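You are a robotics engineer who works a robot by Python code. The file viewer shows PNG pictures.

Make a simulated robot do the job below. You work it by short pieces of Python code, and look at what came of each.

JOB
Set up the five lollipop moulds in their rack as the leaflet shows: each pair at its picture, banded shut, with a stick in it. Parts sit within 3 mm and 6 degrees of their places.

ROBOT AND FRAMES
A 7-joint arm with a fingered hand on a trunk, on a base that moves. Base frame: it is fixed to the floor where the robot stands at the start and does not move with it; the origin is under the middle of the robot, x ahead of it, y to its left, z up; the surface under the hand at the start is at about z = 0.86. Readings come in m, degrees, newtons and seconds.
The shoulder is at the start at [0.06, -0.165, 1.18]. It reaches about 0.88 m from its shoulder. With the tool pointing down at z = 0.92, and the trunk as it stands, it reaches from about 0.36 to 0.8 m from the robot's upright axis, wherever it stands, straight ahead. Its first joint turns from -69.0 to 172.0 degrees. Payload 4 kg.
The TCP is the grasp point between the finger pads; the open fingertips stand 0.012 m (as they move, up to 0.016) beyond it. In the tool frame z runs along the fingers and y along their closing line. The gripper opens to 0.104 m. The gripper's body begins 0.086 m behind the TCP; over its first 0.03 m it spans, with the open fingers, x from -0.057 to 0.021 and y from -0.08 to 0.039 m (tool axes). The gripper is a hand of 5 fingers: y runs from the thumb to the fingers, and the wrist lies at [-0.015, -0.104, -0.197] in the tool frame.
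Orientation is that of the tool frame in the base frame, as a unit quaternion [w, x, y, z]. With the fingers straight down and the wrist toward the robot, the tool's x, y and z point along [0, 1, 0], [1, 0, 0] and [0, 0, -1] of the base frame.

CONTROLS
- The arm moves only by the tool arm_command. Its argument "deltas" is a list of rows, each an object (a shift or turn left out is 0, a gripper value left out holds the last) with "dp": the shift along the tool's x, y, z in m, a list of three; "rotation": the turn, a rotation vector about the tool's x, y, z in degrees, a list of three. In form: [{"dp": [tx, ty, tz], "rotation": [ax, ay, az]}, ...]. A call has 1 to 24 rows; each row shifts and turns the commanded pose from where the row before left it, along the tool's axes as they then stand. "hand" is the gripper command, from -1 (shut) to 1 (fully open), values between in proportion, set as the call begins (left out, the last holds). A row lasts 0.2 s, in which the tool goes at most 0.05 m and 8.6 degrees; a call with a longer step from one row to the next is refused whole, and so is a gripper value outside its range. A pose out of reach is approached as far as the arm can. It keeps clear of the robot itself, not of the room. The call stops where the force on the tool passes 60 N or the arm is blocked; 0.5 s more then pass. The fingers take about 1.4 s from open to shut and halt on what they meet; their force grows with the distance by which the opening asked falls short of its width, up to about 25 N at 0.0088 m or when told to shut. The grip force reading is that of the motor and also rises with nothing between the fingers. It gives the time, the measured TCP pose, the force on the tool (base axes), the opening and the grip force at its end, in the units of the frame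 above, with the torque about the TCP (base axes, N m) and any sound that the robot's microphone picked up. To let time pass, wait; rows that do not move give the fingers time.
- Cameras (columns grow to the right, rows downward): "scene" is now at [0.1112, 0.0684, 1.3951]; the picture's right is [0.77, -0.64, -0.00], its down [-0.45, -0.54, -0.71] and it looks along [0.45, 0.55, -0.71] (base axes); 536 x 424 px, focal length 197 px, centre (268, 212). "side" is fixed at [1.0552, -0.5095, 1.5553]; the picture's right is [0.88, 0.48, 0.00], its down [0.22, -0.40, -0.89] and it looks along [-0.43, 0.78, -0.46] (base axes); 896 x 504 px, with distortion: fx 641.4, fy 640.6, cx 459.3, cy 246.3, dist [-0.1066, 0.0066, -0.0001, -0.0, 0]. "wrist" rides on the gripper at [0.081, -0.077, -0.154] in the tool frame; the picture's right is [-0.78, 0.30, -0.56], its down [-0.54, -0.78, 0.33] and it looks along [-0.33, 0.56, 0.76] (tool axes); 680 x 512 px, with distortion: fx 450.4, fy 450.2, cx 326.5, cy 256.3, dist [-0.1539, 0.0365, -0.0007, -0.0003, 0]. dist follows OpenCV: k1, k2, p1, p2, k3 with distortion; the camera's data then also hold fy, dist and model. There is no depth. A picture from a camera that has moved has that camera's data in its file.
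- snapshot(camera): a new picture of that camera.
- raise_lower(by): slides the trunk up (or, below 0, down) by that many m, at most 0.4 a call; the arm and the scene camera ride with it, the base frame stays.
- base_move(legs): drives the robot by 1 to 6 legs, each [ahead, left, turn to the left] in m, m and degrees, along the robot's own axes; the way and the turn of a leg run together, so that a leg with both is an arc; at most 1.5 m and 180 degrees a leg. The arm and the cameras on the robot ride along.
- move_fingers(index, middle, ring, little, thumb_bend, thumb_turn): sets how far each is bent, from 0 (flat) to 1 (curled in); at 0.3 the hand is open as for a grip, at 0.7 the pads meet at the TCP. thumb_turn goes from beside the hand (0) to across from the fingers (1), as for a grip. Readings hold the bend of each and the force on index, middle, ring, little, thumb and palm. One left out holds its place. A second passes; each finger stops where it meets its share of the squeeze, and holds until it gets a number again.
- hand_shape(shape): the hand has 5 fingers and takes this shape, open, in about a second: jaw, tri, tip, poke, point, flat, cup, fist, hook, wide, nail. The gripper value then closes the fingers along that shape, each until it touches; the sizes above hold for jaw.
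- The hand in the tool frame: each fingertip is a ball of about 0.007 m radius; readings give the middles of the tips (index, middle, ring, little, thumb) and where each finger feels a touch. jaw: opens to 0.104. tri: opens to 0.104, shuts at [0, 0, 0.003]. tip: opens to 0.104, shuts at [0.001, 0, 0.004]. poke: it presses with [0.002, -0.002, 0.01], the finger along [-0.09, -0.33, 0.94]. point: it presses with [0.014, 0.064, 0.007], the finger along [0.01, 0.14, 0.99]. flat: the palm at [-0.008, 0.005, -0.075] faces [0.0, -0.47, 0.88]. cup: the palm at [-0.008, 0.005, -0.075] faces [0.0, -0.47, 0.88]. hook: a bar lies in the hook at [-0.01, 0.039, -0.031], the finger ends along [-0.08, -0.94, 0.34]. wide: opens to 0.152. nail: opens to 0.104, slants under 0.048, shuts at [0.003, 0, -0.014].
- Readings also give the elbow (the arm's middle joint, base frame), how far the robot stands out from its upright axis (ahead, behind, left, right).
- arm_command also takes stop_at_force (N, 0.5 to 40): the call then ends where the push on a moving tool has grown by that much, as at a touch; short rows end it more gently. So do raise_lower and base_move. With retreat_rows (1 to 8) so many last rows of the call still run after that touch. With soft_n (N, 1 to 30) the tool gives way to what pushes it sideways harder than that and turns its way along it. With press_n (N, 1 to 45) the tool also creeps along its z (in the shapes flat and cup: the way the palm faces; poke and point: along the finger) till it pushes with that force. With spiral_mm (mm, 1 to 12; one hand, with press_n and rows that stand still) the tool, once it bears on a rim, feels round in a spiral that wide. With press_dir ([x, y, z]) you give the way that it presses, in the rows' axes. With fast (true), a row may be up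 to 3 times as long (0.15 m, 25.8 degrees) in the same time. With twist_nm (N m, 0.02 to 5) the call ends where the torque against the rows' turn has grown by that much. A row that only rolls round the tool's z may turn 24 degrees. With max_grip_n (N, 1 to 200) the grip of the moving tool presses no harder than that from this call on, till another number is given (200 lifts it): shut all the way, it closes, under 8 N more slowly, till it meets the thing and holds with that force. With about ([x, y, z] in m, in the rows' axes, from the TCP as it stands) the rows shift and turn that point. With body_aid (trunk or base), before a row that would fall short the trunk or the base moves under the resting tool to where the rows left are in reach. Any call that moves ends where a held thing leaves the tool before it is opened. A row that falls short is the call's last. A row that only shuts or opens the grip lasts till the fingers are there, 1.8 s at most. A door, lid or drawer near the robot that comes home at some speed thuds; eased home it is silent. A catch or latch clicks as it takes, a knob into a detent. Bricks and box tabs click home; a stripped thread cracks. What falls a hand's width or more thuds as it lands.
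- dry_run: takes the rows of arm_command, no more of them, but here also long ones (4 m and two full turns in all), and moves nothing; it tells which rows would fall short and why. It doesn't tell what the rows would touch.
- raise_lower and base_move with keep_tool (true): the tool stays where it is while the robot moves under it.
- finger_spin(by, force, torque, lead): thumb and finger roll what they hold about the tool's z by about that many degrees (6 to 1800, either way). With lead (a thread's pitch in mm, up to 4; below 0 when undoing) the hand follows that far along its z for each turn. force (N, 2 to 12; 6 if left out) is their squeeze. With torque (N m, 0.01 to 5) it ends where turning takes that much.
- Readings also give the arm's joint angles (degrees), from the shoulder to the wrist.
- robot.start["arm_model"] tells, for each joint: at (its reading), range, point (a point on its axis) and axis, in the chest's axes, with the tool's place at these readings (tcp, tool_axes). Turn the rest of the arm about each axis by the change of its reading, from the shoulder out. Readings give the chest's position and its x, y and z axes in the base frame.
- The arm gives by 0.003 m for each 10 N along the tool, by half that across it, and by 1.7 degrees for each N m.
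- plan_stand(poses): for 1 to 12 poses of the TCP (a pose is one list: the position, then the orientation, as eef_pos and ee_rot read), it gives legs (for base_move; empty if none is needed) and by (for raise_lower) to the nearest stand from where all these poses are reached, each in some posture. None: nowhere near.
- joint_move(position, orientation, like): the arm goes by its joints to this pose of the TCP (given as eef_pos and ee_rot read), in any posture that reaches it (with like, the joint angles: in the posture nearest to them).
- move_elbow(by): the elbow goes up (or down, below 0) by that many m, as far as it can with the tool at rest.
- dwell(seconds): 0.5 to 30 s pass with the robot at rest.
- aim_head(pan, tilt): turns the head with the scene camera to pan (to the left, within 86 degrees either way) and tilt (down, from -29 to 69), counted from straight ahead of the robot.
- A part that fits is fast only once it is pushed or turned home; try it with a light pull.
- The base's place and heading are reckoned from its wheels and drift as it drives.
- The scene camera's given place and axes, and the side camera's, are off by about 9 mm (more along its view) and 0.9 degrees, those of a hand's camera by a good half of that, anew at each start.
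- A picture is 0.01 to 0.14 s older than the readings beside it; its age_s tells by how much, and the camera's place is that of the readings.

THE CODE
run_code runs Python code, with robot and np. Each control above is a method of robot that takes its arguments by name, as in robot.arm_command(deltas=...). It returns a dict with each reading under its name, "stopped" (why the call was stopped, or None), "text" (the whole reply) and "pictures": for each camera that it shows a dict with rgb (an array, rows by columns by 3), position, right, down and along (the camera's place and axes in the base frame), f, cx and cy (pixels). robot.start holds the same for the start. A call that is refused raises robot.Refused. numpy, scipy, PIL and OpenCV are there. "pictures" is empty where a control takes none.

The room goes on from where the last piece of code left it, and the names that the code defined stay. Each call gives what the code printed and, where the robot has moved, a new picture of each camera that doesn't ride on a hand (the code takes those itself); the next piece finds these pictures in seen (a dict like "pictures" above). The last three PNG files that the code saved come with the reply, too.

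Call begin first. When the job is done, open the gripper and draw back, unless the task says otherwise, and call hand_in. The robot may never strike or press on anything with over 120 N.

Request:
begin()

```text
The code runs in /workdir/runs/start0.
time_s: 0.0
eef_pos: [0.4315, 0.1202, 1.1372]
ee_rot: [-0.001, 0.707, 0.707, -0.001]
ft_force: [0.0, 0.2, 0.0]
torque: [0.01, -0.01, -0.02]
opening: 0.1037
grasp_force: 0.2
shape: jaw
bend: [0.3, 0.3, 0.3, 0.3, 0.3, 0.97]
finger forces: [0.0, 0.1, 0.1, 0.0, 0.1, 0.1]
fingertips: [[0.0061, 0.0585, 0.0029], [-0.0105, 0.0592, 0.0037], [-0.0282, 0.0596, 0.0004], [-0.0429, 0.0567, -0.0189], [0.0001, -0.0592, 0.0022]]
joint angles: [115.2, 11.0, -84.9, 110.4, -100.0, 96.6, -81.7]
elbow: [0.366, -0.2115, 1.3252]
trunk travel left (down, up): [-0.675, 0.235]
robot x, y, heading: [-0.0018, 0.004, 0.0]
stands out: [0.507, 0.24, 0.24, 0.27]
chest position: [0.002, -0.0013, 1.1808]
chest axes: [[1.0, 0.0, -0.0025], [0.0, 1.0, 0.0009], [0.0025, -0.0009, 1.0]]
head pan, tilt: [50.3, 44.8]
at 0 s; pictures: scene, side
```

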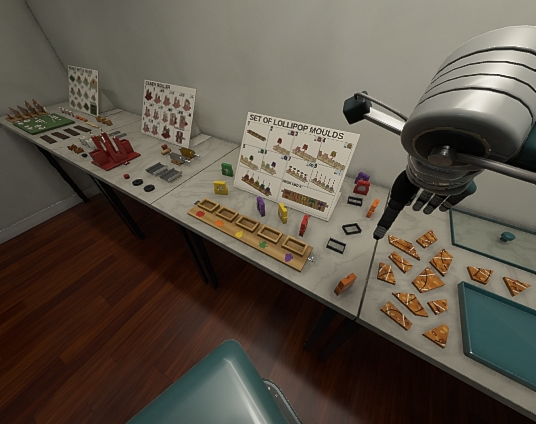

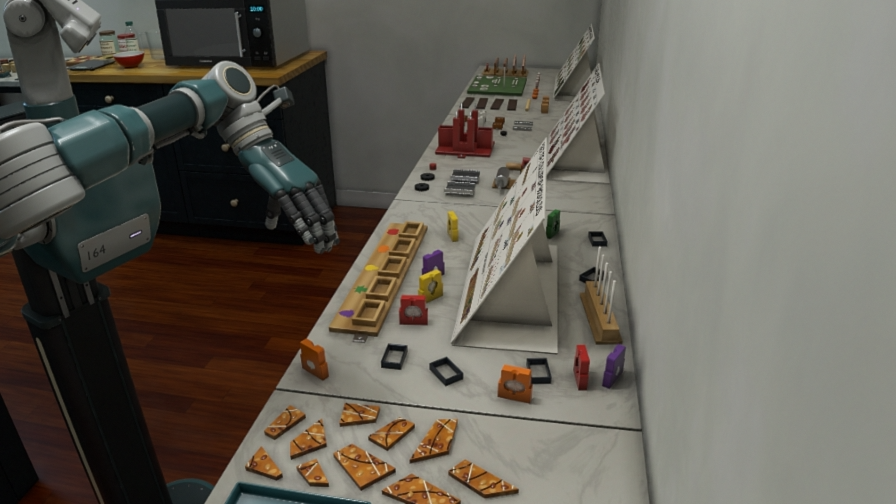

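```python
from PIL import Image
import cv2, os
s=robot.start
for k,v in s.items():
    if k!='pictures': print(k, v if k!='text' else '')
for k,p in s['pictures'].items():
    print(k,{a:b for a,b in p.items() if a!='rgb'})
w=robot.snapshot(camera='wrist')
print(w.keys())
for k,p in w['pictures'].items():
    print(k,{a:b for a,b in p.items() if a!='rgb'})
    Image.fromarray(p['rgb']).save('w.png')
im=Image.fromarray(s['pictures']['scene']['rgb']).crop((170,90,400,310)).resize((1150,1100),Image.LANCZOS); im.save('a.png')
im=Image.fromarray(s['pictures']['side']['rgb']).crop((280,170,660,420)).resize((1520,1000),Image.LANCZOS); im.save('b.png')
```

```text
stopped None
text 
time_s 0.0
eef_pos [0.4315, 0.1202, 1.1372]
ee_rot [-0.001, 0.707, 0.707, -0.001]
ft_force [0.0, 0.2, 0.0]
torque [0.01, -0.01, -0.02]
opening 0.1037
grasp_force 0.2
shape jaw
bend [0.3, 0.3, 0.3, 0.3, 0.3, 0.97]
finger forces [0.0, 0.1, 0.1, 0.0, 0.1, 0.1]
fingertips [[0.0061, 0.0585, 0.0029], [-0.0105, 0.0592, 0.0037], [-0.0282, 0.0596, 0.0004], [-0.0429, 0.0567, -0.0189], [0.0001, -0.0592, 0.0022]]
joint angles [115.2, 11.0, -84.9, 110.4, -100.0, 96.6, -81.7]
elbow [0.366, -0.2115, 1.3252]
trunk travel left (down, up) [-0.675, 0.235]
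robot x, y, heading [-0.0018, 0.004, 0.0]
stands out [0.507, 0.24, 0.24, 0.27]
chest position [0.002, -0.0013, 1.1808]
chest axes [[1.0, 0.0, -0.0025], [0.0, 1.0, 0.0009], [0.0025, -0.0009, 1.0]]
head pan, tilt [50.3, 44.8]
arm_model {'at': [115.19, 11.03, -84.94, 110.39, -100.04, 96.58, -81.73], 'range': [[-66.0, 170.0], [-23.0, 147.0], [-147.0, 147.0], [2.0, 144.0], [-164.0, 164.0], [-115.0, 115.0], [-172.0, 172.0]], 'point': [[0.0571, -0.094, 0.0001], [0.0571, -0.164, 0.0002], [0.1476, -0.1834, 0.043], [0.3614, -0.2093, 0.1462], [0.3602, -0.1054, 0.1556], [0.3204, 0.1085, 0.1565], [0.3537, 0.1085, 0.1127]], 'axis': [[0.0, -1.0, 0.0009], [0.4278, -0.0008, -0.9039], [0.8872, -0.1909, 0.4201], [-0.4414, -0.0857, 0.8932], [-0.1831, 0.9831, 0.0039], [-0.788, -0.1444, -0.5984], [0.6049, -0.0007, -0.7963]], 'slides': [False, False, False, False, False, False, False], 'tcp': [0.4256, 0.1233, -0.0404], 'tool_axes': [[0.0001, 1.0, -0.0009], [1.0, -0.0001, 0.0038], [0.0038, -0.0009, -1.0]]}
scene {'position': array([0.1112, 0.0684, 1.3951]), 'right': array([ 0.7694, -0.6387, -0.0025]), 'down': array([-0.4522, -0.542 , -0.7084]), 'along': array([ 0.4511,  0.5462, -0.7058]), 'f': 197.0, 'cx': 268.0, 'cy': 212.0, 'age_s': 0.045}
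wrist {'position': array([0.3552, 0.2037, 1.2922]), 'right': array([ 0.2949, -0.7766,  0.5568]), 'down': array([-0.7769, -0.5341, -0.3334]), 'along': array([ 0.5563, -0.3342, -0.7609]), 'f': 450.4, 'cx': 326.5, 'cy': 256.3, 'fy': 450.2, 'dist': array([-0.1539,  0.0365, -0.0007, -0.0003,  0.    ]), 'model': 'radial', 'age_s': 0.045}
side {'position': array([ 1.0552, -0.5095,  1.5553]), 'right': array([0.8754, 0.4833, 0.    ]), 'down': array([ 0.2216, -0.4014, -0.8887]), 'along': array([-0.4295,  0.778 , -0.4585]), 'f': 641.4, 'cx': 459.3, 'cy': 246.3, 'fy': 640.6, 'dist': array([-1.066e-01,  6.600e-03, -1.000e-04, -0.000e+00,  0.000e+00]), 'model': 'radial', 'age_s': 0.047}
dict_keys(['stopped', 'text', 'taken', 'pictures'])
wrist {'position': array([0.3552, 0.2037, 1.2922]), 'right': array([ 0.2949, -0.7766,  0.5568]), 'down': array([-0.7769, -0.5341, -0.3334]), 'along': array([ 0.5563, -0.3342, -0.7609]), 'f': 450.4, 'cx': 326.5, 'cy': 256.3, 'fy': 450.2, 'dist': array([-0.1539,  0.0365, -0.0007, -0.0003,  0.    ]), 'model': 'radial', 'age_s': 0.045}
at 0 s; pictures: w.png, a.png, b.png
```

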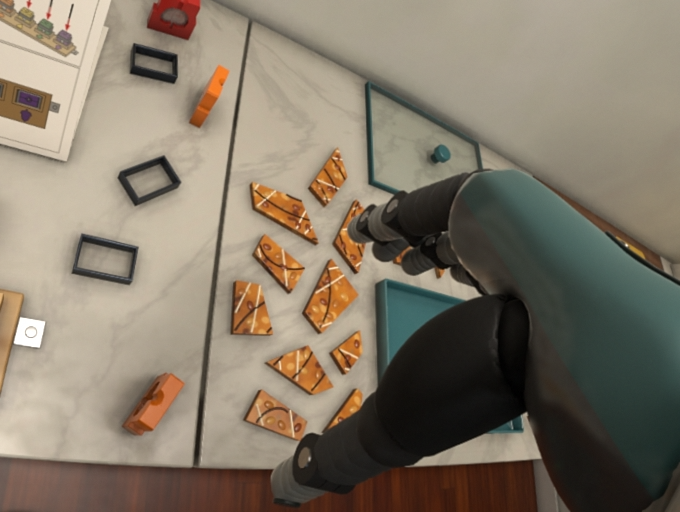

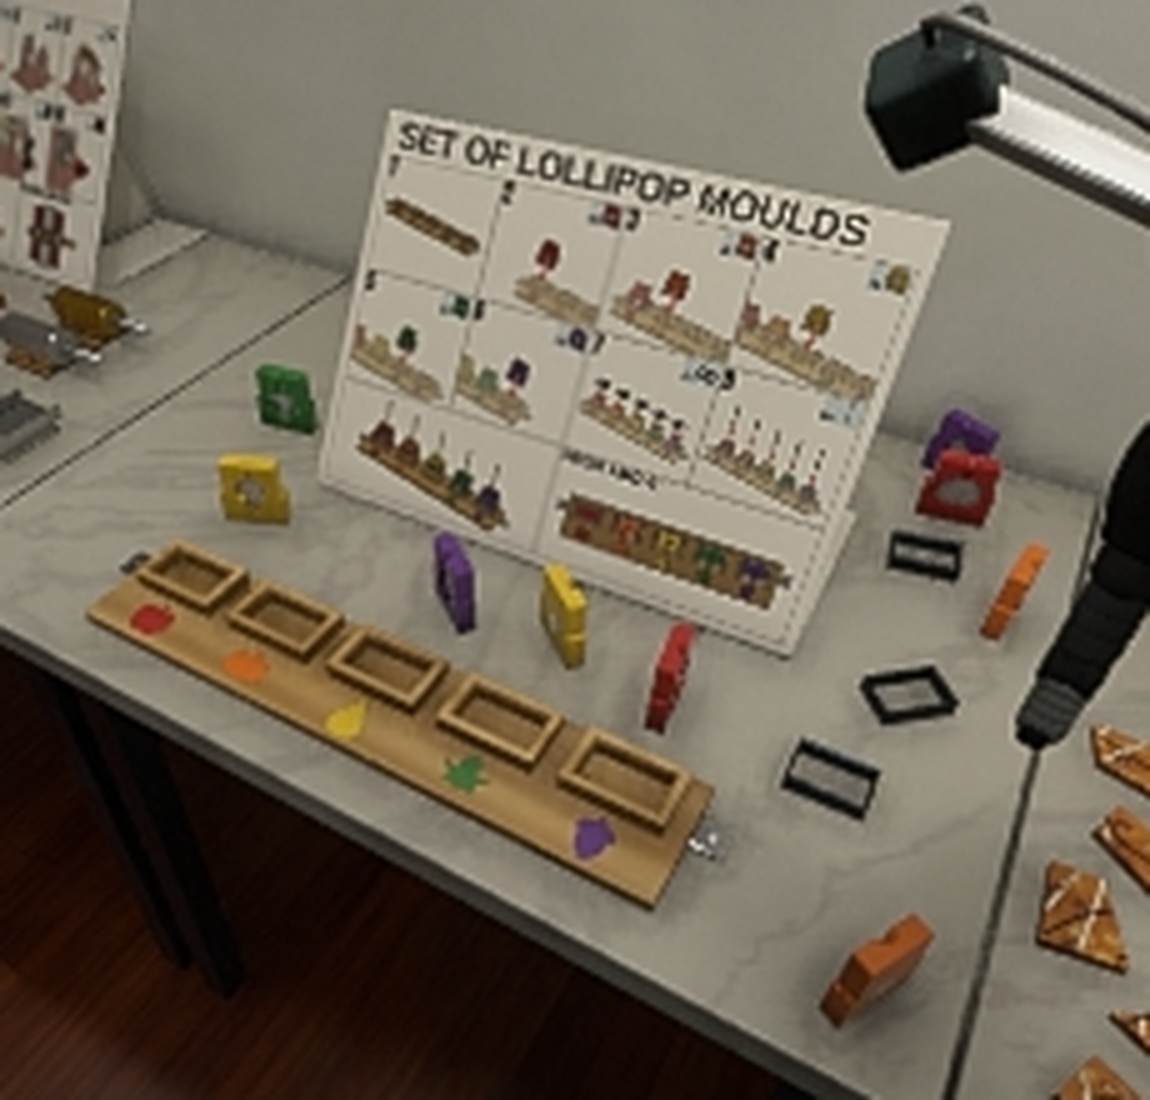

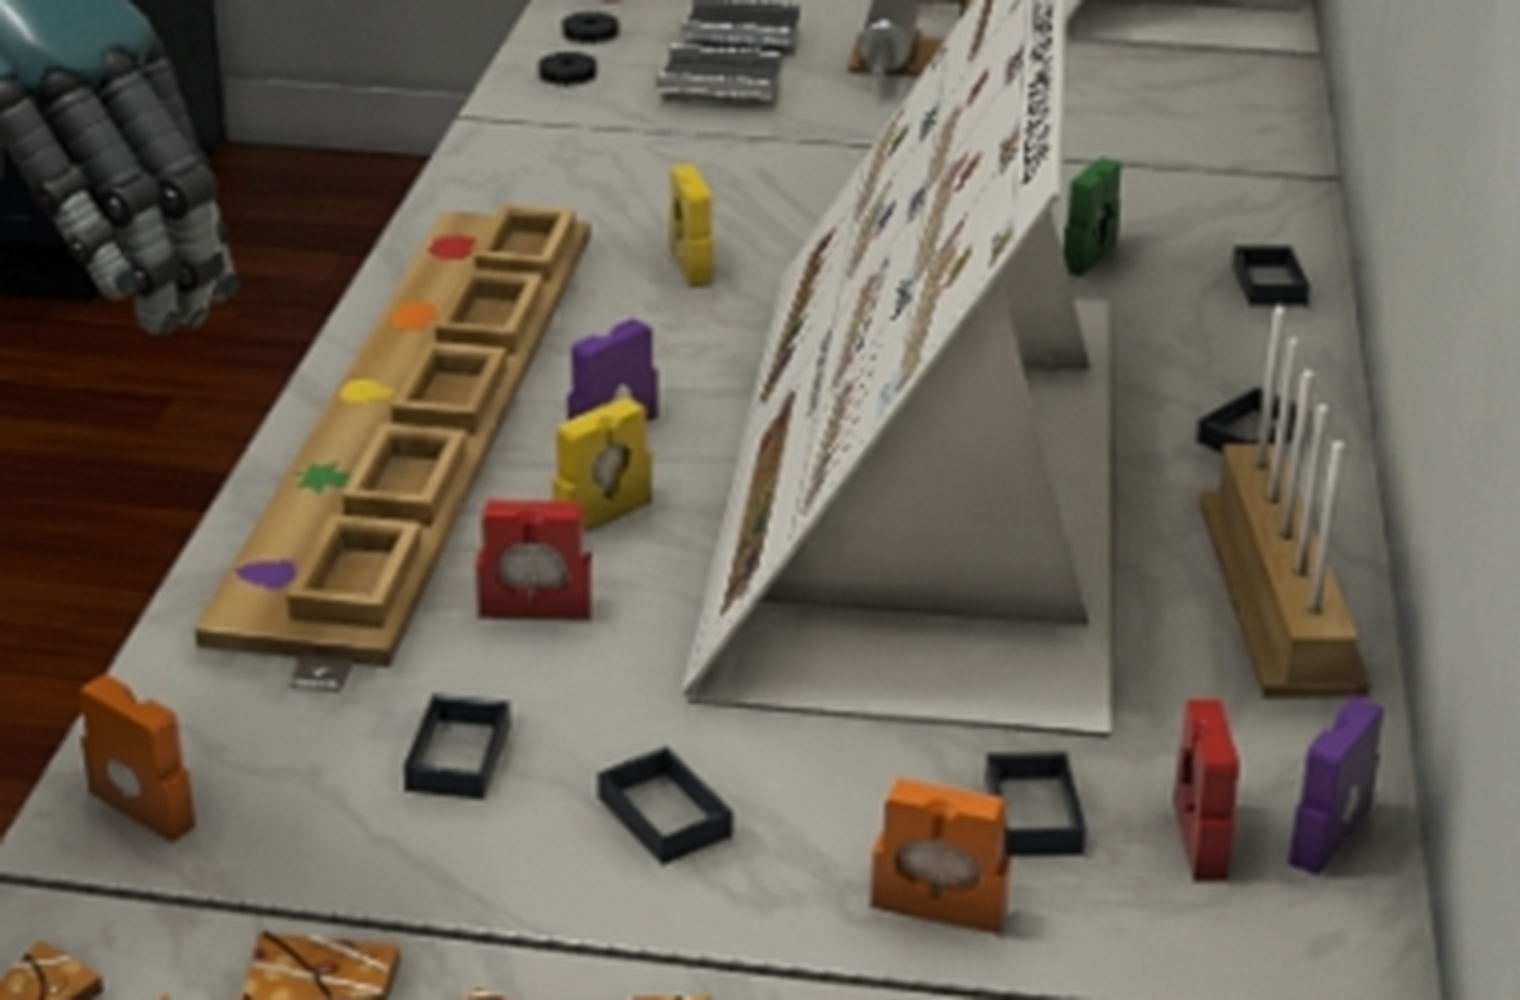

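```python
from scipy.spatial.transform import Rotation as Rot
np.set_printoptions(precision=4,suppress=True,linewidth=160)
def Kd(p):
    K=np.array([[p['f'],0,p['cx']],[0,p.get('fy',p['f']),p['cy']],[0,0,1.]])
    d=np.array(p.get('dist',np.zeros(5)),float)
    return K,d
def camR(p): return np.stack([p['right'],p['down'],p['along']],1)
def ray(p,u,v):
    K,d=Kd(p)
    n=cv2.undistortPointsIter(np.array([[[u,v]]],float),K,d,None,None,(3,50,1e-9))[0,0]
    r=camR(p)@np.array([n[0],n[1],1.]); return np.array(p['position']),r/np.linalg.norm(r)
def onz(p,u,v,z=0.86):
    o,r=ray(p,u,v); return o+r*(z-o[2])/r[2]
def proj(p,P):
    K,d=Kd(p); P=np.atleast_2d(P).astype(float)
    Q=(P-p['position'])@camR(p)
    return cv2.projectPoints(Q,np.zeros(3),np.zeros(3),K,d)[0][:,0]
sd=s['pictures']['side']; sc=s['pictures']['scene']
def sb(x,y): return 280+x/4,170+y/4
for n,(x,y) in dict(rackFR=(198,645),rackBR=(390,662),rackBL=(590,240),orange1=(140,820),band1=(455,760),band2=(665,815),orange2=(940,915),band3=(1035,815),red2=(1210,860),purple2=(1330,840),red1=(535,612),yel1=(610,515),yel2=(695,270),green=(1090,262),band4=(1270,285),band5=(1250,430),holderFR=(1262,692),holderBR=(1365,690),holderFL=(1200,500),leafFR=(685,697),leafBR=(1110,730),leafBL=(1108,302),edge=(0,850),wall=(1445,1000),edge2=(460,118),wall2=(1338,180)).items():
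    print(n,onz(sd,*sb(x,y)))
def sa(x,y): return 170+x/5,90+y/5
for n,(x,y) in dict(rackFR=(652,908),rackFL=(88,615),green=(288,428),yel2=(255,520),leafFL=(318,485),leafFR=(788,657)).items():
    print(n,onz(sc,*sa(x,y)))
```

```text
rackFR [0.3586 0.2447 0.86  ]
rackBR [0.446 0.278 0.86 ]
rackBL [0.2918 0.7096 0.86  ]
orange1 [0.4202 0.1291 0.86  ]
band1 [0.5144 0.2307 0.86  ]
band2 [0.6146 0.2425 0.86  ]
orange2 [0.7447 0.2403 0.86  ]
band3 [0.7536 0.3186 0.86  ]
red2 [0.83   0.3257 0.86  ]
purple2 [0.8708 0.3623 0.86  ]
red1 [0.4828 0.3461 0.86  ]
yel1 [0.469  0.4391 0.86  ]
yel2 [0.3695 0.7047 0.86  ]
green [0.5758 0.8312 0.86  ]
band4 [0.683  0.8548 0.86  ]
band5 [0.7284 0.6806 0.86  ]
holderFR [0.811  0.4513 0.86  ]
holderBR [0.8527 0.4754 0.86  ]
holderFL [0.7288 0.5984 0.86  ]
leafFR [0.5799 0.321  0.86  ]
leafBR [0.7597 0.3908 0.86  ]
leafBL [0.6051 0.7861 0.86  ]
edge [0.3816 0.0837 0.86  ]
wall [0.9408 0.2877 0.86  ]
edge2 [0.1122 0.8314 0.86  ]
wall2 [0.6744 1.025  0.86  ]
rackFR [0.3675 0.2295 0.86  ]
rackFL [0.213  0.6758 0.86  ]
green [0.4623 0.7926 0.86  ]
yel2 [0.3692 0.6934 0.86  ]
leafFL [0.4365 0.7    0.86  ]
leafFR [0.5899 0.3048 0.86  ]
at 0 s; pictures: none, as the robot has not moved
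```

```python
def brief(r):
    print({k:r.get(k) for k in ['stopped','time_s','eef_pos','ee_rot','ft_force','opening','grasp_force','joint angles','elbow','robot x, y, heading','stands out'] if k in r})
r=robot.base_move(legs=[[0,0,19.3],[0.0,0.42,0]]); brief(r)
r=robot.aim_head(pan=-5,tilt=45); print(r['text'])
w=robot.snapshot(camera='wrist'); Image.fromarray(w['pictures']['wrist']['rgb']).save('w.png')
```

```text
{'stopped': None, 'time_s': 3.6, 'eef_pos': [0.2257, 0.6641, 1.1367], 'ee_rot': [0.0, 0.58, 0.814, -0.001], 'ft_force': [0.4, 0.3, 0.2], 'opening': 0.1037, 'grasp_force': 0.0, 'joint angles': [115.2, 11.0, -84.9, 110.4, -100.0, 96.6, -81.7], 'elbow': [0.2726, 0.3242, 1.3242], 'robot x, y, heading': [-0.1429, 0.3991, 19.2], 'stands out': [0.507, 0.24, 0.24, 0.267]}
time_s: 5.3
eef_pos: [0.2275, 0.6603, 1.1375]
ee_rot: [-0.001, 0.58, 0.815, -0.001]
ft_force: [-0.1, -0.3, -0.6]
torque: [0.03, -0.01, -0.01]
opening: 0.1037
grasp_force: 0.0
shape: jaw
bend: [0.3, 0.3, 0.3, 0.3, 0.3, 0.97]
finger forces: [0.1, 0.1, 0.0, 0.1, 0.0, 0.1]
fingertips: [[0.0061, 0.0585, 0.0029], [-0.0105, 0.0592, 0.0037], [-0.0282, 0.0596, 0.0004], [-0.0429, 0.0567, -0.0189], [0.0001, -0.0592, 0.0022]]
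joint angles: [115.2, 11.0, -84.9, 110.4, -100.0, 96.6, -81.7]
elbow: [0.2737, 0.3245, 1.3238]
trunk travel left (down, up): [-0.675, 0.235]
robot x, y, heading: [-0.1428, 0.3989, 19.2]
stands out: [0.507, 0.24, 0.24, 0.27]
chest position: [-0.1374, 0.4033, 1.1798]
chest axes: [[0.9449, 0.3273, -0.0025], [-0.3273, 0.9449, 0.0009], [0.0026, -0.0001, 1.0]]
head pan, tilt: [-5.0, 45.0]
at 5 s; pictures: scene, side, w.png
```

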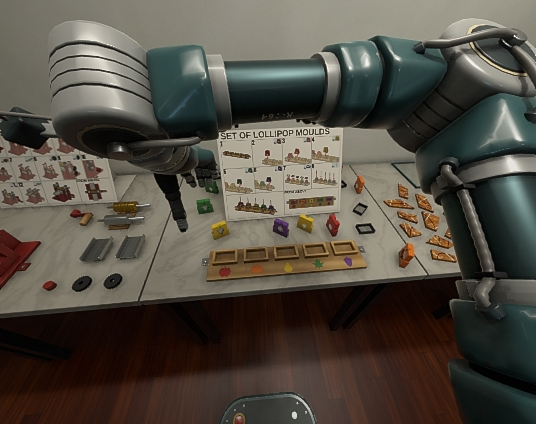

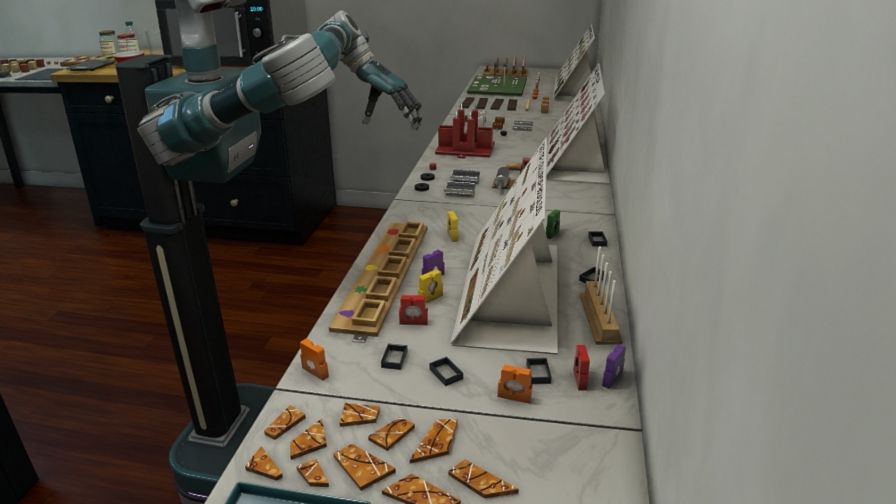

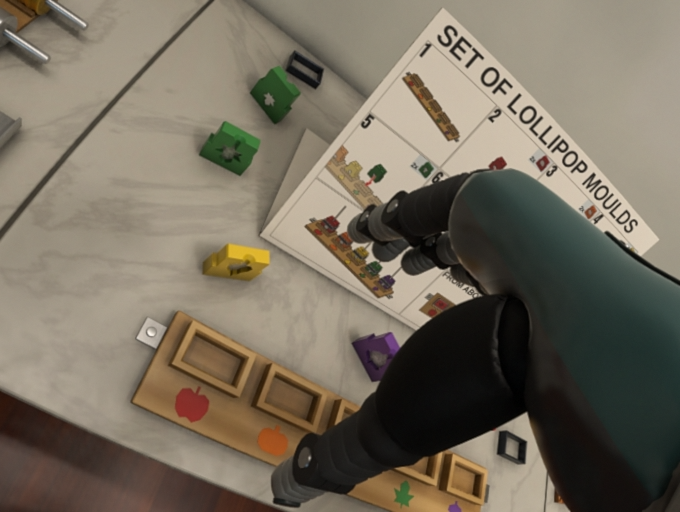

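```python
import pickle
TH=np.radians(19.3)
def Rz(a): return Rot.from_euler('z',a).as_matrix()
TB=Rz(TH)  # table->base
def T2B(p): return TB@np.array(p,float)
def B2T(p): return TB.T@np.array(p,float)
R0=np.array([[0,1,0],[1,0,0],[0,0,-1.]])
def q2R(q): return Rot.from_quat([q[1],q[2],q[3],q[0]]).as_matrix()
def R2q(R):
    q=Rot.from_matrix(R).as_quat(); return [float(q[3]),float(q[0]),float(q[1]),float(q[2])]
def ori(yaw=0,pitch=0,roll=0):
    # table frame orientation; pitch about tool x, roll about tool y (deg)
    return Rz(np.radians(yaw))@R0@Rot.from_euler('x',pitch,degrees=True).as_matrix()@Rot.from_euler('y',roll,degrees=True).as_matrix()
ST={'r':r}
def upd(r):
    if 'eef_pos' in r: ST['r']=r
    return r
def cur():
    r=ST['r']; return B2T(r['eef_pos']),TB.T@q2R(r['ee_rot'])
def mkrows(p0,Ra,p1,Rb,step=0.04,astep=7.5,nmin=1):
    rv=Rot.from_matrix(Ra.T@Rb).as_rotvec()
    n=int(max(nmin,np.ceil(np.linalg.norm(p1-p0)/step),np.ceil(np.degrees(np.linalg.norm(rv))/astep)))
    rows=[];R=Ra.copy();dR=Rot.from_rotvec(rv/n).as_matrix()
    for i in range(n):
        rows.append({'dp':[float(x) for x in R.T@((p1-p0)/n)],'rotation':[float(x) for x in np.degrees(rv/n)]})
        R=R@dR
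    return rows
def show(r=None):
    r=r or ST['r']; p,R=B2T(r['eef_pos']),TB.T@q2R(r['ee_rot'])
    e=Rot.from_matrix(R@R0.T).as_euler('ZYX',degrees=True)
    print('t',r['time_s'],'stop',r['stopped'],'p',p,'ypr',e.round(1),'F',B2T(r['ft_force']).round(1),'open',r['opening'],'gf',r['grasp_force'],'ff',r['finger forces'],'J',r['joint angles'])
def go(p=None,R=None,step=0.04,astep=7.5,quiet=False,**kw):
    p0,Ra=cur()
    p=p0 if p is None else np.array(p,float); R=Ra if R is None else R
    rows=mkrows(p0,Ra,p,R,step,astep)
    for i in range(0,len(rows),24):
        r=upd(robot.arm_command(deltas=rows[i:i+24],**kw))
        if r['stopped']: break
    if not quiet or r['stopped']: show(r)
    return r
def dry(p,R=None):
    p0,Ra=cur(); R=Ra if R is None else R
    rows=mkrows(p0,Ra,np.array(p,float),R,0.1,15)
    return robot.dry_run(deltas=rows)['text']
SHOTS=[]
def snap(name=None,cam='wrist',scale=1):
    p=robot.snapshot(camera=cam)['pictures'][cam]
    p=dict(p); p['tcp']=np.array(ST['r']['eef_pos']); p['q']=np.array(ST['r']['ee_rot']); p['base']=ST['r']['robot x, y, heading']; p['cam']=cam
    SHOTS.append(p); p['id']=len(SHOTS)-1
    if name:
        im=Image.fromarray(p['rgb'])
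        if scale!=1: im=im.resize((int(im.width*scale),int(im.height*scale)),Image.LANCZOS)
        im.save(name)
    print('shot',p['id'])
    return p
show()
print(dry([0.45,0.25,1.14],ori(0)))
r=go([0.45,0.28,1.14],ori(0))
print(r['text']); print(r['pictures'].keys())
p=snap('w.png',scale=2)
```

```text
t 5.3 stop None p [0.433  0.548  1.1375] ypr [-0.2  0.2  0. ] F [-0.2 -0.3 -0.6] open 0.1037 gf 0.0 ff [0.1, 0.1, 0.0, 0.1, 0.0, 0.1] J [115.2, 11.0, -84.9, 110.4, -100.0, 96.6, -81.7]
every row is in reach
fingertips at the last pose, as now bent (base frame): [[0.393, 0.411, 1.138], [0.4, 0.395, 1.137], [0.405, 0.379, 1.141], [0.408, 0.364, 1.16], [0.285, 0.366, 1.139]]
t 7.8 stop None p [0.4485 0.2812 1.14  ] ypr [-0.2  0.2  0. ] F [-0.2  0.3  0. ] open 0.1037 gf 0.0 ff [0.0, 0.1, 0.1, 0.0, 0.0, 0.0] J [112.5, 59.3, -81.9, 128.5, -98.5, 91.1, -111.4]
time_s: 7.8
eef_pos: [0.3304, 0.4136, 1.14]
ee_rot: [-0.001, 0.58, 0.815, -0.001]
ft_force: [-0.3, 0.2, 0.0]
torque: [0.03, 0.0, -0.01]
opening: 0.1037
grasp_force: 0.0
shape: jaw
bend: [0.3, 0.3, 0.3, 0.3, 0.3, 0.97]
finger forces: [0.0, 0.1, 0.1, 0.0, 0.0, 0.0]
fingertips: [[0.0061, 0.0585, 0.0029], [-0.0105, 0.0592, 0.0037], [-0.0282, 0.0596, 0.0004], [-0.0429, 0.0567, -0.0189], [0.0001, -0.0592, 0.0022]]
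joint angles: [112.5, 59.3, -81.9, 128.5, -98.5, 91.1, -111.4]
elbow: [0.2287, 0.0607, 1.2554]
joints allow a turn about the tool's z of: [310.0, -40.0]
trunk travel left (down, up): [-0.675, 0.235]
robot x, y, heading: [-0.1428, 0.3988, 19.2]
stands out: [0.524, 0.24, 0.24, 0.517]
chest position: [-0.1362, 0.4021, 1.1803]
chest axes: [[0.9449, 0.3273, -0.002], [-0.3273, 0.9449, 0.0028], [0.0028, -0.002, 1.0]]
head pan, tilt: [-5.0, 45.0]
dict_keys([])
shot 0
at 8 s; pictures: scene, side, w.png
```

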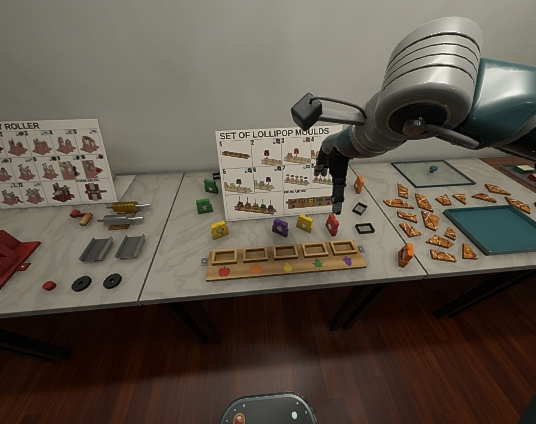

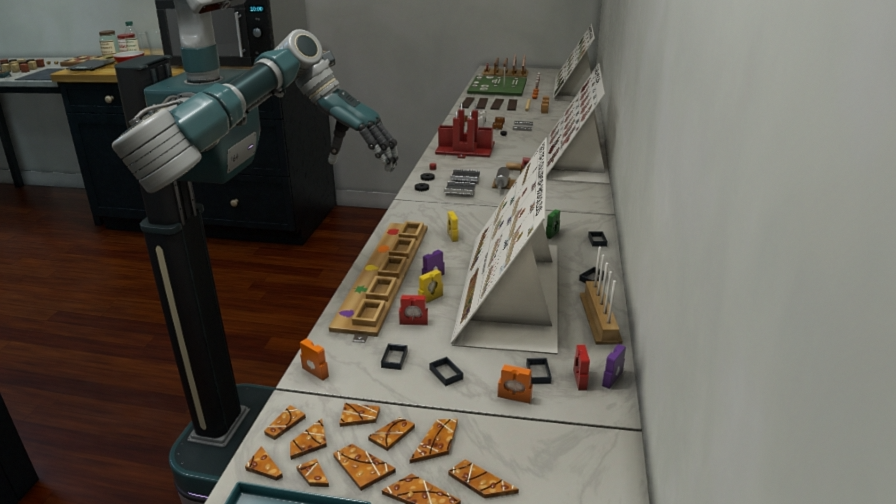

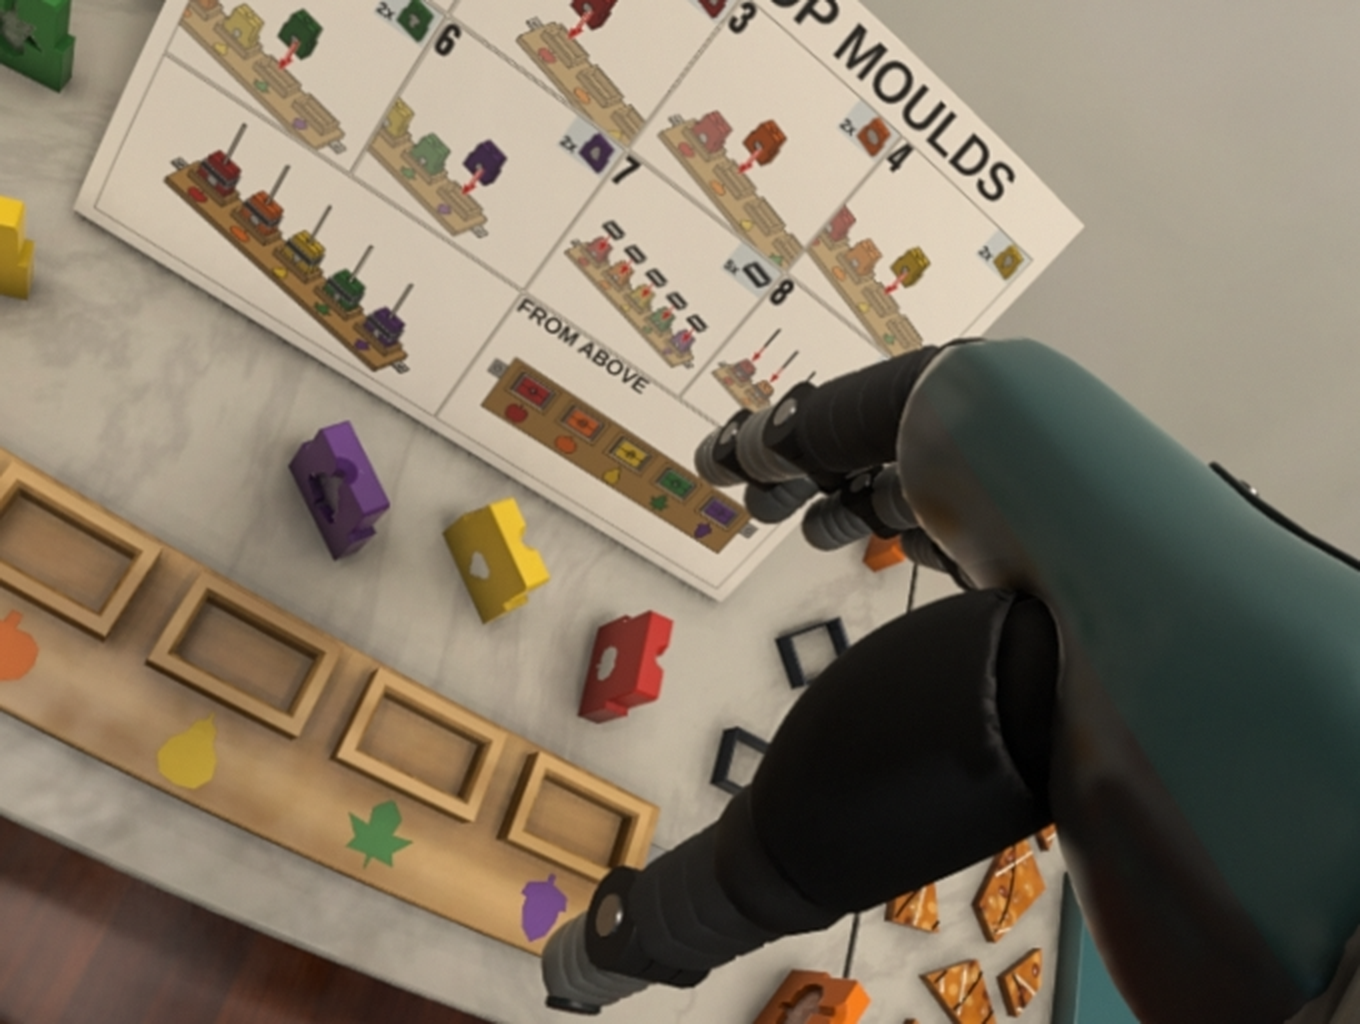

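```python
def tri(obs):
    A=np.zeros((3,3));b=np.zeros(3)
    for p,u,v in obs:
        o,d=ray(p,u,v);M=np.eye(3)-np.outer(d,d);A+=M;b+=M@o
    X=np.linalg.solve(A,b)
    return X,[ (proj(p,X)[0]-[u,v]).round(1) for p,u,v in obs]
p0=SHOTS[0]
X,e=tri([(p0,1083/2,226/2),(sd,*sb(1058,195)),(sc,*sa(950,220))]);print(B2T(X),e)
X,e=tri([(p0,720/2,601/2),(sd,*sb(685,697)),(sc,*sa(788,657))]);print(B2T(X),e)
r=go([0.56,0.33,1.12],ori(0,pitch=-15))
p=snap('w.png',scale=2)
```

```text
[0.8113 0.1045 1.1262] [array([5.2, 5.7]), array([2.8, 1. ]), array([-2.6, -0.4])]
[0.6572 0.1008 0.8628] [array([3.7, 4. ]), array([1. , 2.3]), array([-2. , -1.3])]
t 9.0 stop None p [0.5595 0.33   1.1206] ypr [  0.1 -15.3   0.1] F [0.3 0.4 0.1] open 0.1035 gf 0.1 ff [0.0, 0.1, 0.0, 0.1, 0.0, 0.0] J [105.5, 48.7, -88.1, 120.5, -124.2, 80.3, -105.9]
shot 1
at 9 s; pictures: scene, side, w.png
```

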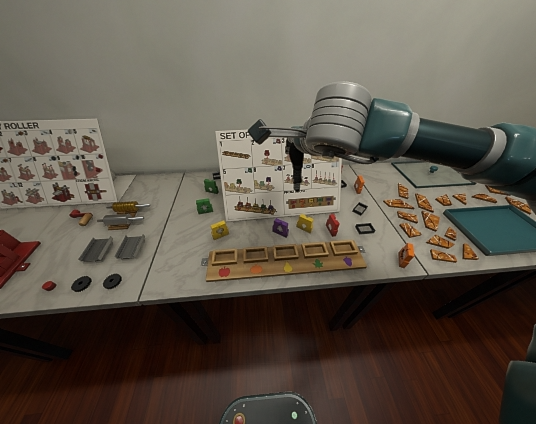

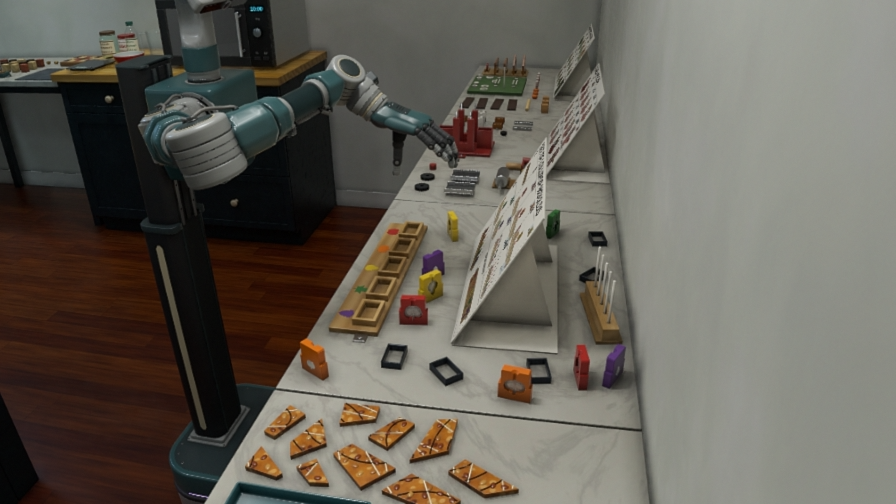

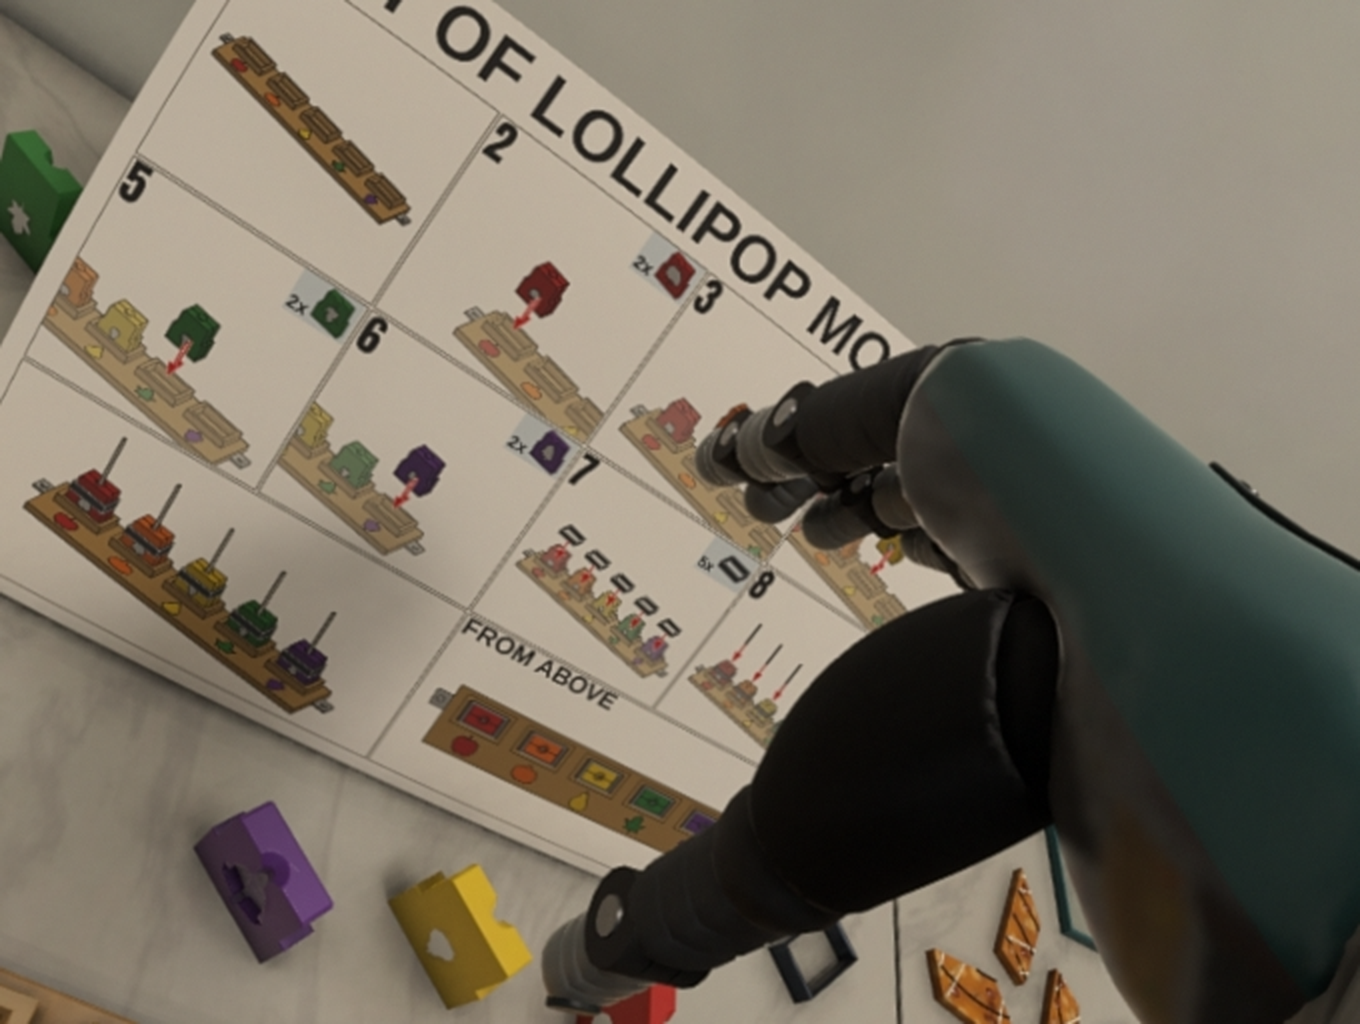

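```python
r=upd(robot.hand_shape(shape='tip')); print(r['text'])
def montage(ps,name,cols=2,scale=1):
    ims=[cv2.resize(p['rgb'] if isinstance(p,dict) else p,None,fx=scale,fy=scale,interpolation=cv2.INTER_CUBIC) for p in ps]
    h=max(i.shape[0] for i in ims);w=max(i.shape[1] for i in ims);rows=(len(ims)+cols-1)//cols
    M=np.zeros((h*rows,w*cols,3),np.uint8)
    for i,im in enumerate(ims): M[(i//cols)*h:(i//cols)*h+im.shape[0],(i%cols)*w:(i%cols)*w+im.shape[1]]=im
    Image.fromarray(M).save(name)
L=[]
for pp,R in [([0.58,0.33,1.02],ori(0,pitch=-10)),([0.52,0.25,1.03],ori(30)),([0.52,0.25,1.05],ori(60)),([0.52,0.25,1.05],ori(90))]:
    print(dry(pp,R).split('\n')[0])
    r=go(pp,R); L.append(snap())
montage(L,'w.png')
```

```text
time_s: 9.9
eef_pos: [0.4192, 0.4966, 1.1209]
ee_rot: [0.076, 0.573, 0.809, 0.108]
ft_force: [0.1, 0.6, -0.5]
torque: [-0.01, -0.04, 0.02]
opening: 0.0977
grasp_force: 0.1
shape: tip
bend: [0.31, 0.9, 0.93, 0.93, 0.33, 0.97]
finger forces: [0.0, 0.0, 0.0, 0.1, 0.0, 0.0]
fingertips: [[0.0, 0.0579, 0.002], [-0.0084, -0.0043, -0.0432], [-0.0249, -0.0075, -0.0518], [-0.0362, -0.0086, -0.0574], [0.0001, -0.0592, 0.0022]]
joint angles: [105.5, 48.6, -88.1, 120.3, -124.2, 80.3, -106.0]
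elbow: [0.266, 0.1132, 1.2432]
trunk travel left (down, up): [-0.675, 0.235]
robot x, y, heading: [-0.1428, 0.3988, 19.2]
stands out: [0.625, 0.24, 0.24, 0.475]
chest position: [-0.1364, 0.4035, 1.1793]
chest axes: [[0.9449, 0.3273, -0.0024], [-0.3273, 0.9449, 0.0025], [0.0031, -0.0016, 1.0]]
head pan, tilt: [-5.0, 45.0]
every row is in reach
t 11.6 stop None p [0.5818 0.3294 1.0199] ypr [  0.  -10.    0.2] F [ 0.7 -0.2  0.1] open 0.0977 gf 0.1 ff [0.1, 0.0, 0.0, 0.0, 0.0, 0.0] J [95.3, 47.1, -93.1, 116.0, -131.6, 73.6, -104.4]
shot 2
every row is in reach
t 13.8 stop None p [0.5187 0.2512 1.0309] ypr [30.1 -0.1 -0.2] F [-0.2 -0.2  0.8] open 0.0977 gf 0.1 ff [0.1, 0.0, 0.1, 0.2, 0.0, 0.0] J [99.7, 66.4, -92.5, 116.4, -97.7, 59.5, -156.9]
shot 3
would fall short: row 1, 2 (row 1: joint 7 at its end (1 is at the shoulder); short by 0.003 m and 5.0 degrees; another posture of the arm reaches the last pose; with body_aid the robot looks for a place from which the rows are in reach)
t 14.7 stop None p [0.5178 0.2503 1.0376] ypr [40.1  0.3 -0.3] F [ 0.3 -0.2 -0.2] open 0.0977 gf 0.0 ff [0.0, 0.1, 0.1, 0.0, 0.0, 0.1] J [99.3, 66.4, -90.8, 113.3, -88.9, 59.3, -172.1]
shot 4
would fall short: row 1, 2, 3, 4 (row 1: joint 7 at its end (1 is at the shoulder); short by 0.003 m and 12.0 degrees; another posture of the arm reaches the last pose; with body_aid the robot looks for a place from which the rows are in reach)
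t 15.3 stop None p [0.5181 0.2519 1.0372] ypr [40.1  0.4 -0.5] F [0.4 0.4 0. ] open 0.0977 gf 0.0 ff [0.1, 0.0, 0.0, 0.0, 0.1, 0.1] J [96.3, 66.2, -87.1, 113.3, -89.8, 60.7, -171.9]
shot 5
at 15 s; pictures: scene, side, w.png
```

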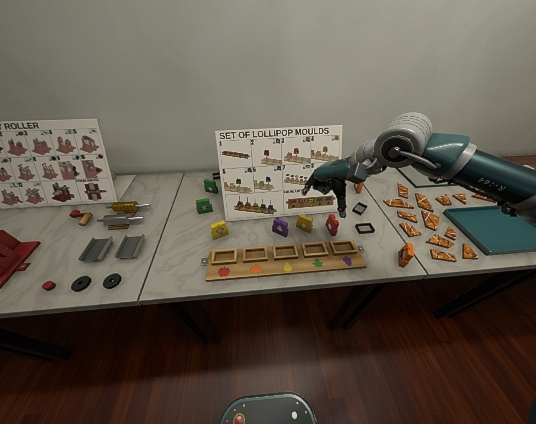

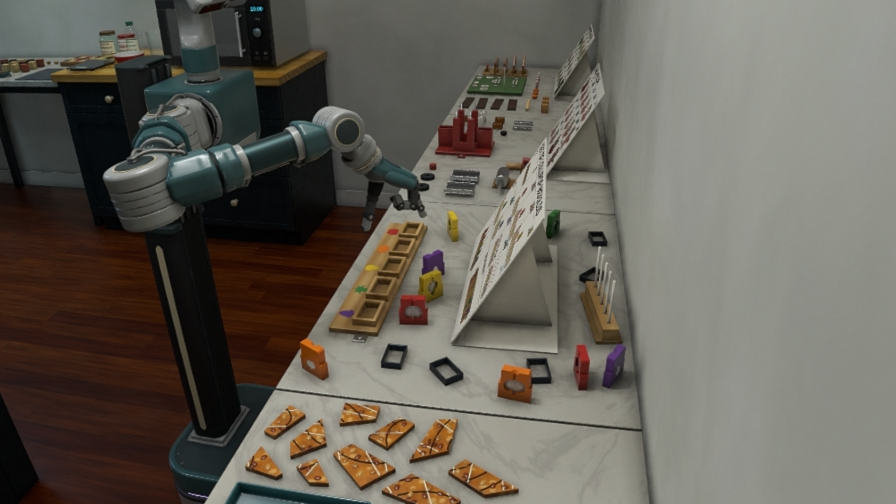

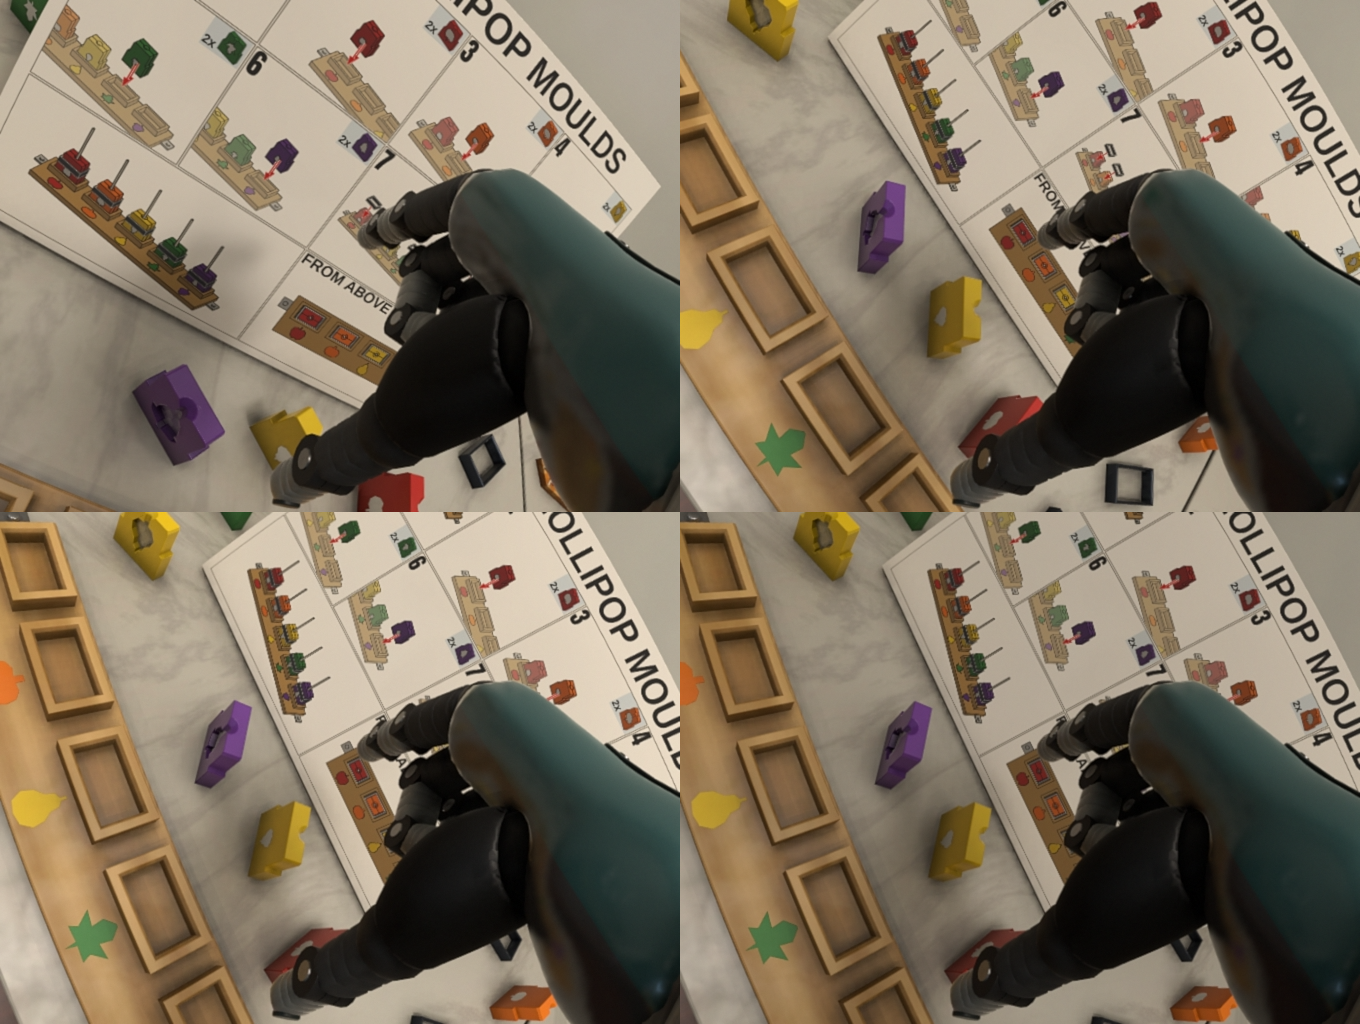

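```python
from scipy.optimize import least_squares
AM=s['arm_model']; AT=np.array(AM['at']); RNG=np.array(AM['range']); PT=np.array(AM['point']); AX=np.array(AM['axis']); AX/=np.linalg.norm(AX,axis=1)[:,None]
TCP0=np.array(AM['tcp']); TA0=np.array(AM['tool_axes']).T
U_,_,V_=np.linalg.svd(TA0); TA0=U_@V_
WR=np.array([-0.015,-0.104,-0.197])
def fk_chest(q):
    R=np.eye(3);t=np.zeros(3);pts=[]
    for i in range(7):
        pts.append(R@PT[i]+t)
        Ri=Rot.from_rotvec(AX[i]*np.radians(q[i]-AT[i])).as_matrix()
        t=t+R@(PT[i]-Ri@PT[i]); R=R@Ri
    return R@TCP0+t,R@TA0,pts
def chest(r=None):
    r=r or ST['r']; return B2T(r['chest position']),TB.T@np.array(r['chest axes']).T
def fk(q,ch=None):
    c,C=ch or chest(); p,R,pts=fk_chest(q)
    return c+C@p,C@R,[c+C@x for x in pts]
def ik(p,R,q0,ch=None,w=0.002,fix=None):
    ch=ch or chest(); q0=np.clip(np.array(q0,float),RNG[:,0]+1.1,RNG[:,1]-1.1)
    def f(q):
        pp,RR,_=fk(q,ch)
        return np.r_[(pp-p)*1000,np.degrees(Rot.from_matrix(RR@R.T).as_rotvec())*2,w*(q-q0)]
    o=least_squares(f,q0,bounds=(RNG[:,0]+1,RNG[:,1]-1))
    return o.x,np.linalg.norm(o.fun[:6])
q=np.array(ST['r']['joint angles']); p,R,pts=fk(q); print(p,cur()[0]); print(np.array(pts)); print(chest()); print(B2T(ST['r']['elbow']))
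for yaw in [-150,-120,-90,-60,-30,0,30,60,90,120,150,180]:
    for q0 in ([99,60,-90,115,-95,70,-100-yaw*1.3],[99,60,-90,115,85,-70,80-yaw*1.3]):
        qq,e=ik(np.array([0.49,0.33,0.93]),ori(yaw),q0); print(yaw,qq.round(0),round(e,2),fk(qq)[2][3].round(2))
```

```text
[0.5148 0.252  1.0405] [0.5181 0.2519 1.0372]
[[ 0.0609  0.3293  1.18  ]
 [ 0.0607  0.2594  1.1798]
 [ 0.1013  0.1659  1.1841]
 [ 0.2141 -0.0442  1.1972]
 [ 0.2974  0.0169  1.2118]
 [ 0.4439  0.1756  1.2385]
 [ 0.4694  0.1964  1.1944]]
(array([0.0041, 0.4235, 1.1803]), array([[ 1.    ,  0.0034,  0.0022],
       [-0.0034,  1.    , -0.0032],
       [-0.0022,  0.0032,  1.    ]]))
[ 0.2149 -0.0404  1.1962]
-150 [ 90.  23. -99.  80. -71. 114.  29.] 0.0 [0.38 0.14 1.18]
-150 [ 113.    8. -146.   73.  145.  -94.  171.] 32.49 [0.38 0.22 1.3 ]
-120 [  94.   22. -105.   89.  -82.  114.    6.] 0.0 [0.38 0.15 1.2 ]
-120 [ 120.    3. -146.   88.  130.  -84.  171.] 2.71 [0.36 0.25 1.34]
-90 [  99.   23. -111.  101.  -93.  108.  -15.] 0.0 [0.38 0.15 1.23]
-90 [  99.   23. -110.  101.   86. -108.  165.] 0.0 [0.38 0.14 1.22]
-60 [ 102.   28. -113.  113. -109.  100.  -36.] 0.0 [0.37 0.12 1.24]
-60 [ 102.   27. -113.  113.   71. -100.  144.] 0.0 [0.37 0.12 1.24]
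-30 [  99.   38. -110.  122. -125.   91.  -62.] 0.0 [0.34 0.07 1.22]
-30 [  99.   38. -110.  122.   55.  -91.  118.] 0.0 [0.34 0.07 1.22]
0 [  91.   50. -102.  126. -133.   75.  -95.] 0.0 [0.29 0.01 1.18]
0 [  91.   50. -102.  126.   47.  -75.   85.] 0.0 [0.29 0.01 1.18]
30 [  86.   57.  -95.  123. -122.   55. -135.] 0.0 [ 0.26 -0.02  1.16]
30 [ 86.  57. -95. 123.  58. -55.  45.] 0.0 [ 0.26 -0.02  1.16]
60 [ 124.   45. -144.  117.  -90.   18. -171.] 9.59 [0.28 0.03 1.31]
60 [ 84.  58. -92. 114.  88. -48.  -6.] 0.0 [ 0.25 -0.02  1.16]
90 [ 125.   43. -146.  122. -111.   15. -171.] 48.78 [0.28 0.03 1.31]
90 [ 80.  53. -86. 102. 111. -61. -49.] 0.0 [ 0.28 -0.    1.14]
120 [ 122.   43. -146.  124. -135.   13. -171.] 86.81 [0.29 0.03 1.3 ]
120 [ 82.  44. -86.  89. 120. -79. -79.] 0.0 [0.31 0.04 1.14]
150 [  96.   22. -146.   52. -163. -102. -140.] 88.69 [0.38 0.14 1.2 ]
150 [  85.   35.  -91.   80.  122.  -95. -105.] 0.0 [0.35 0.08 1.15]
180 [  91.   16. -146.   42. -163. -114. -152.] 113.63 [0.39 0.17 1.17]
180 [  89.   27.  -98.   76.  119. -106. -129.] 0.0 [0.37 0.12 1.17]
at 15 s; pictures: none, as the robot has not moved
```

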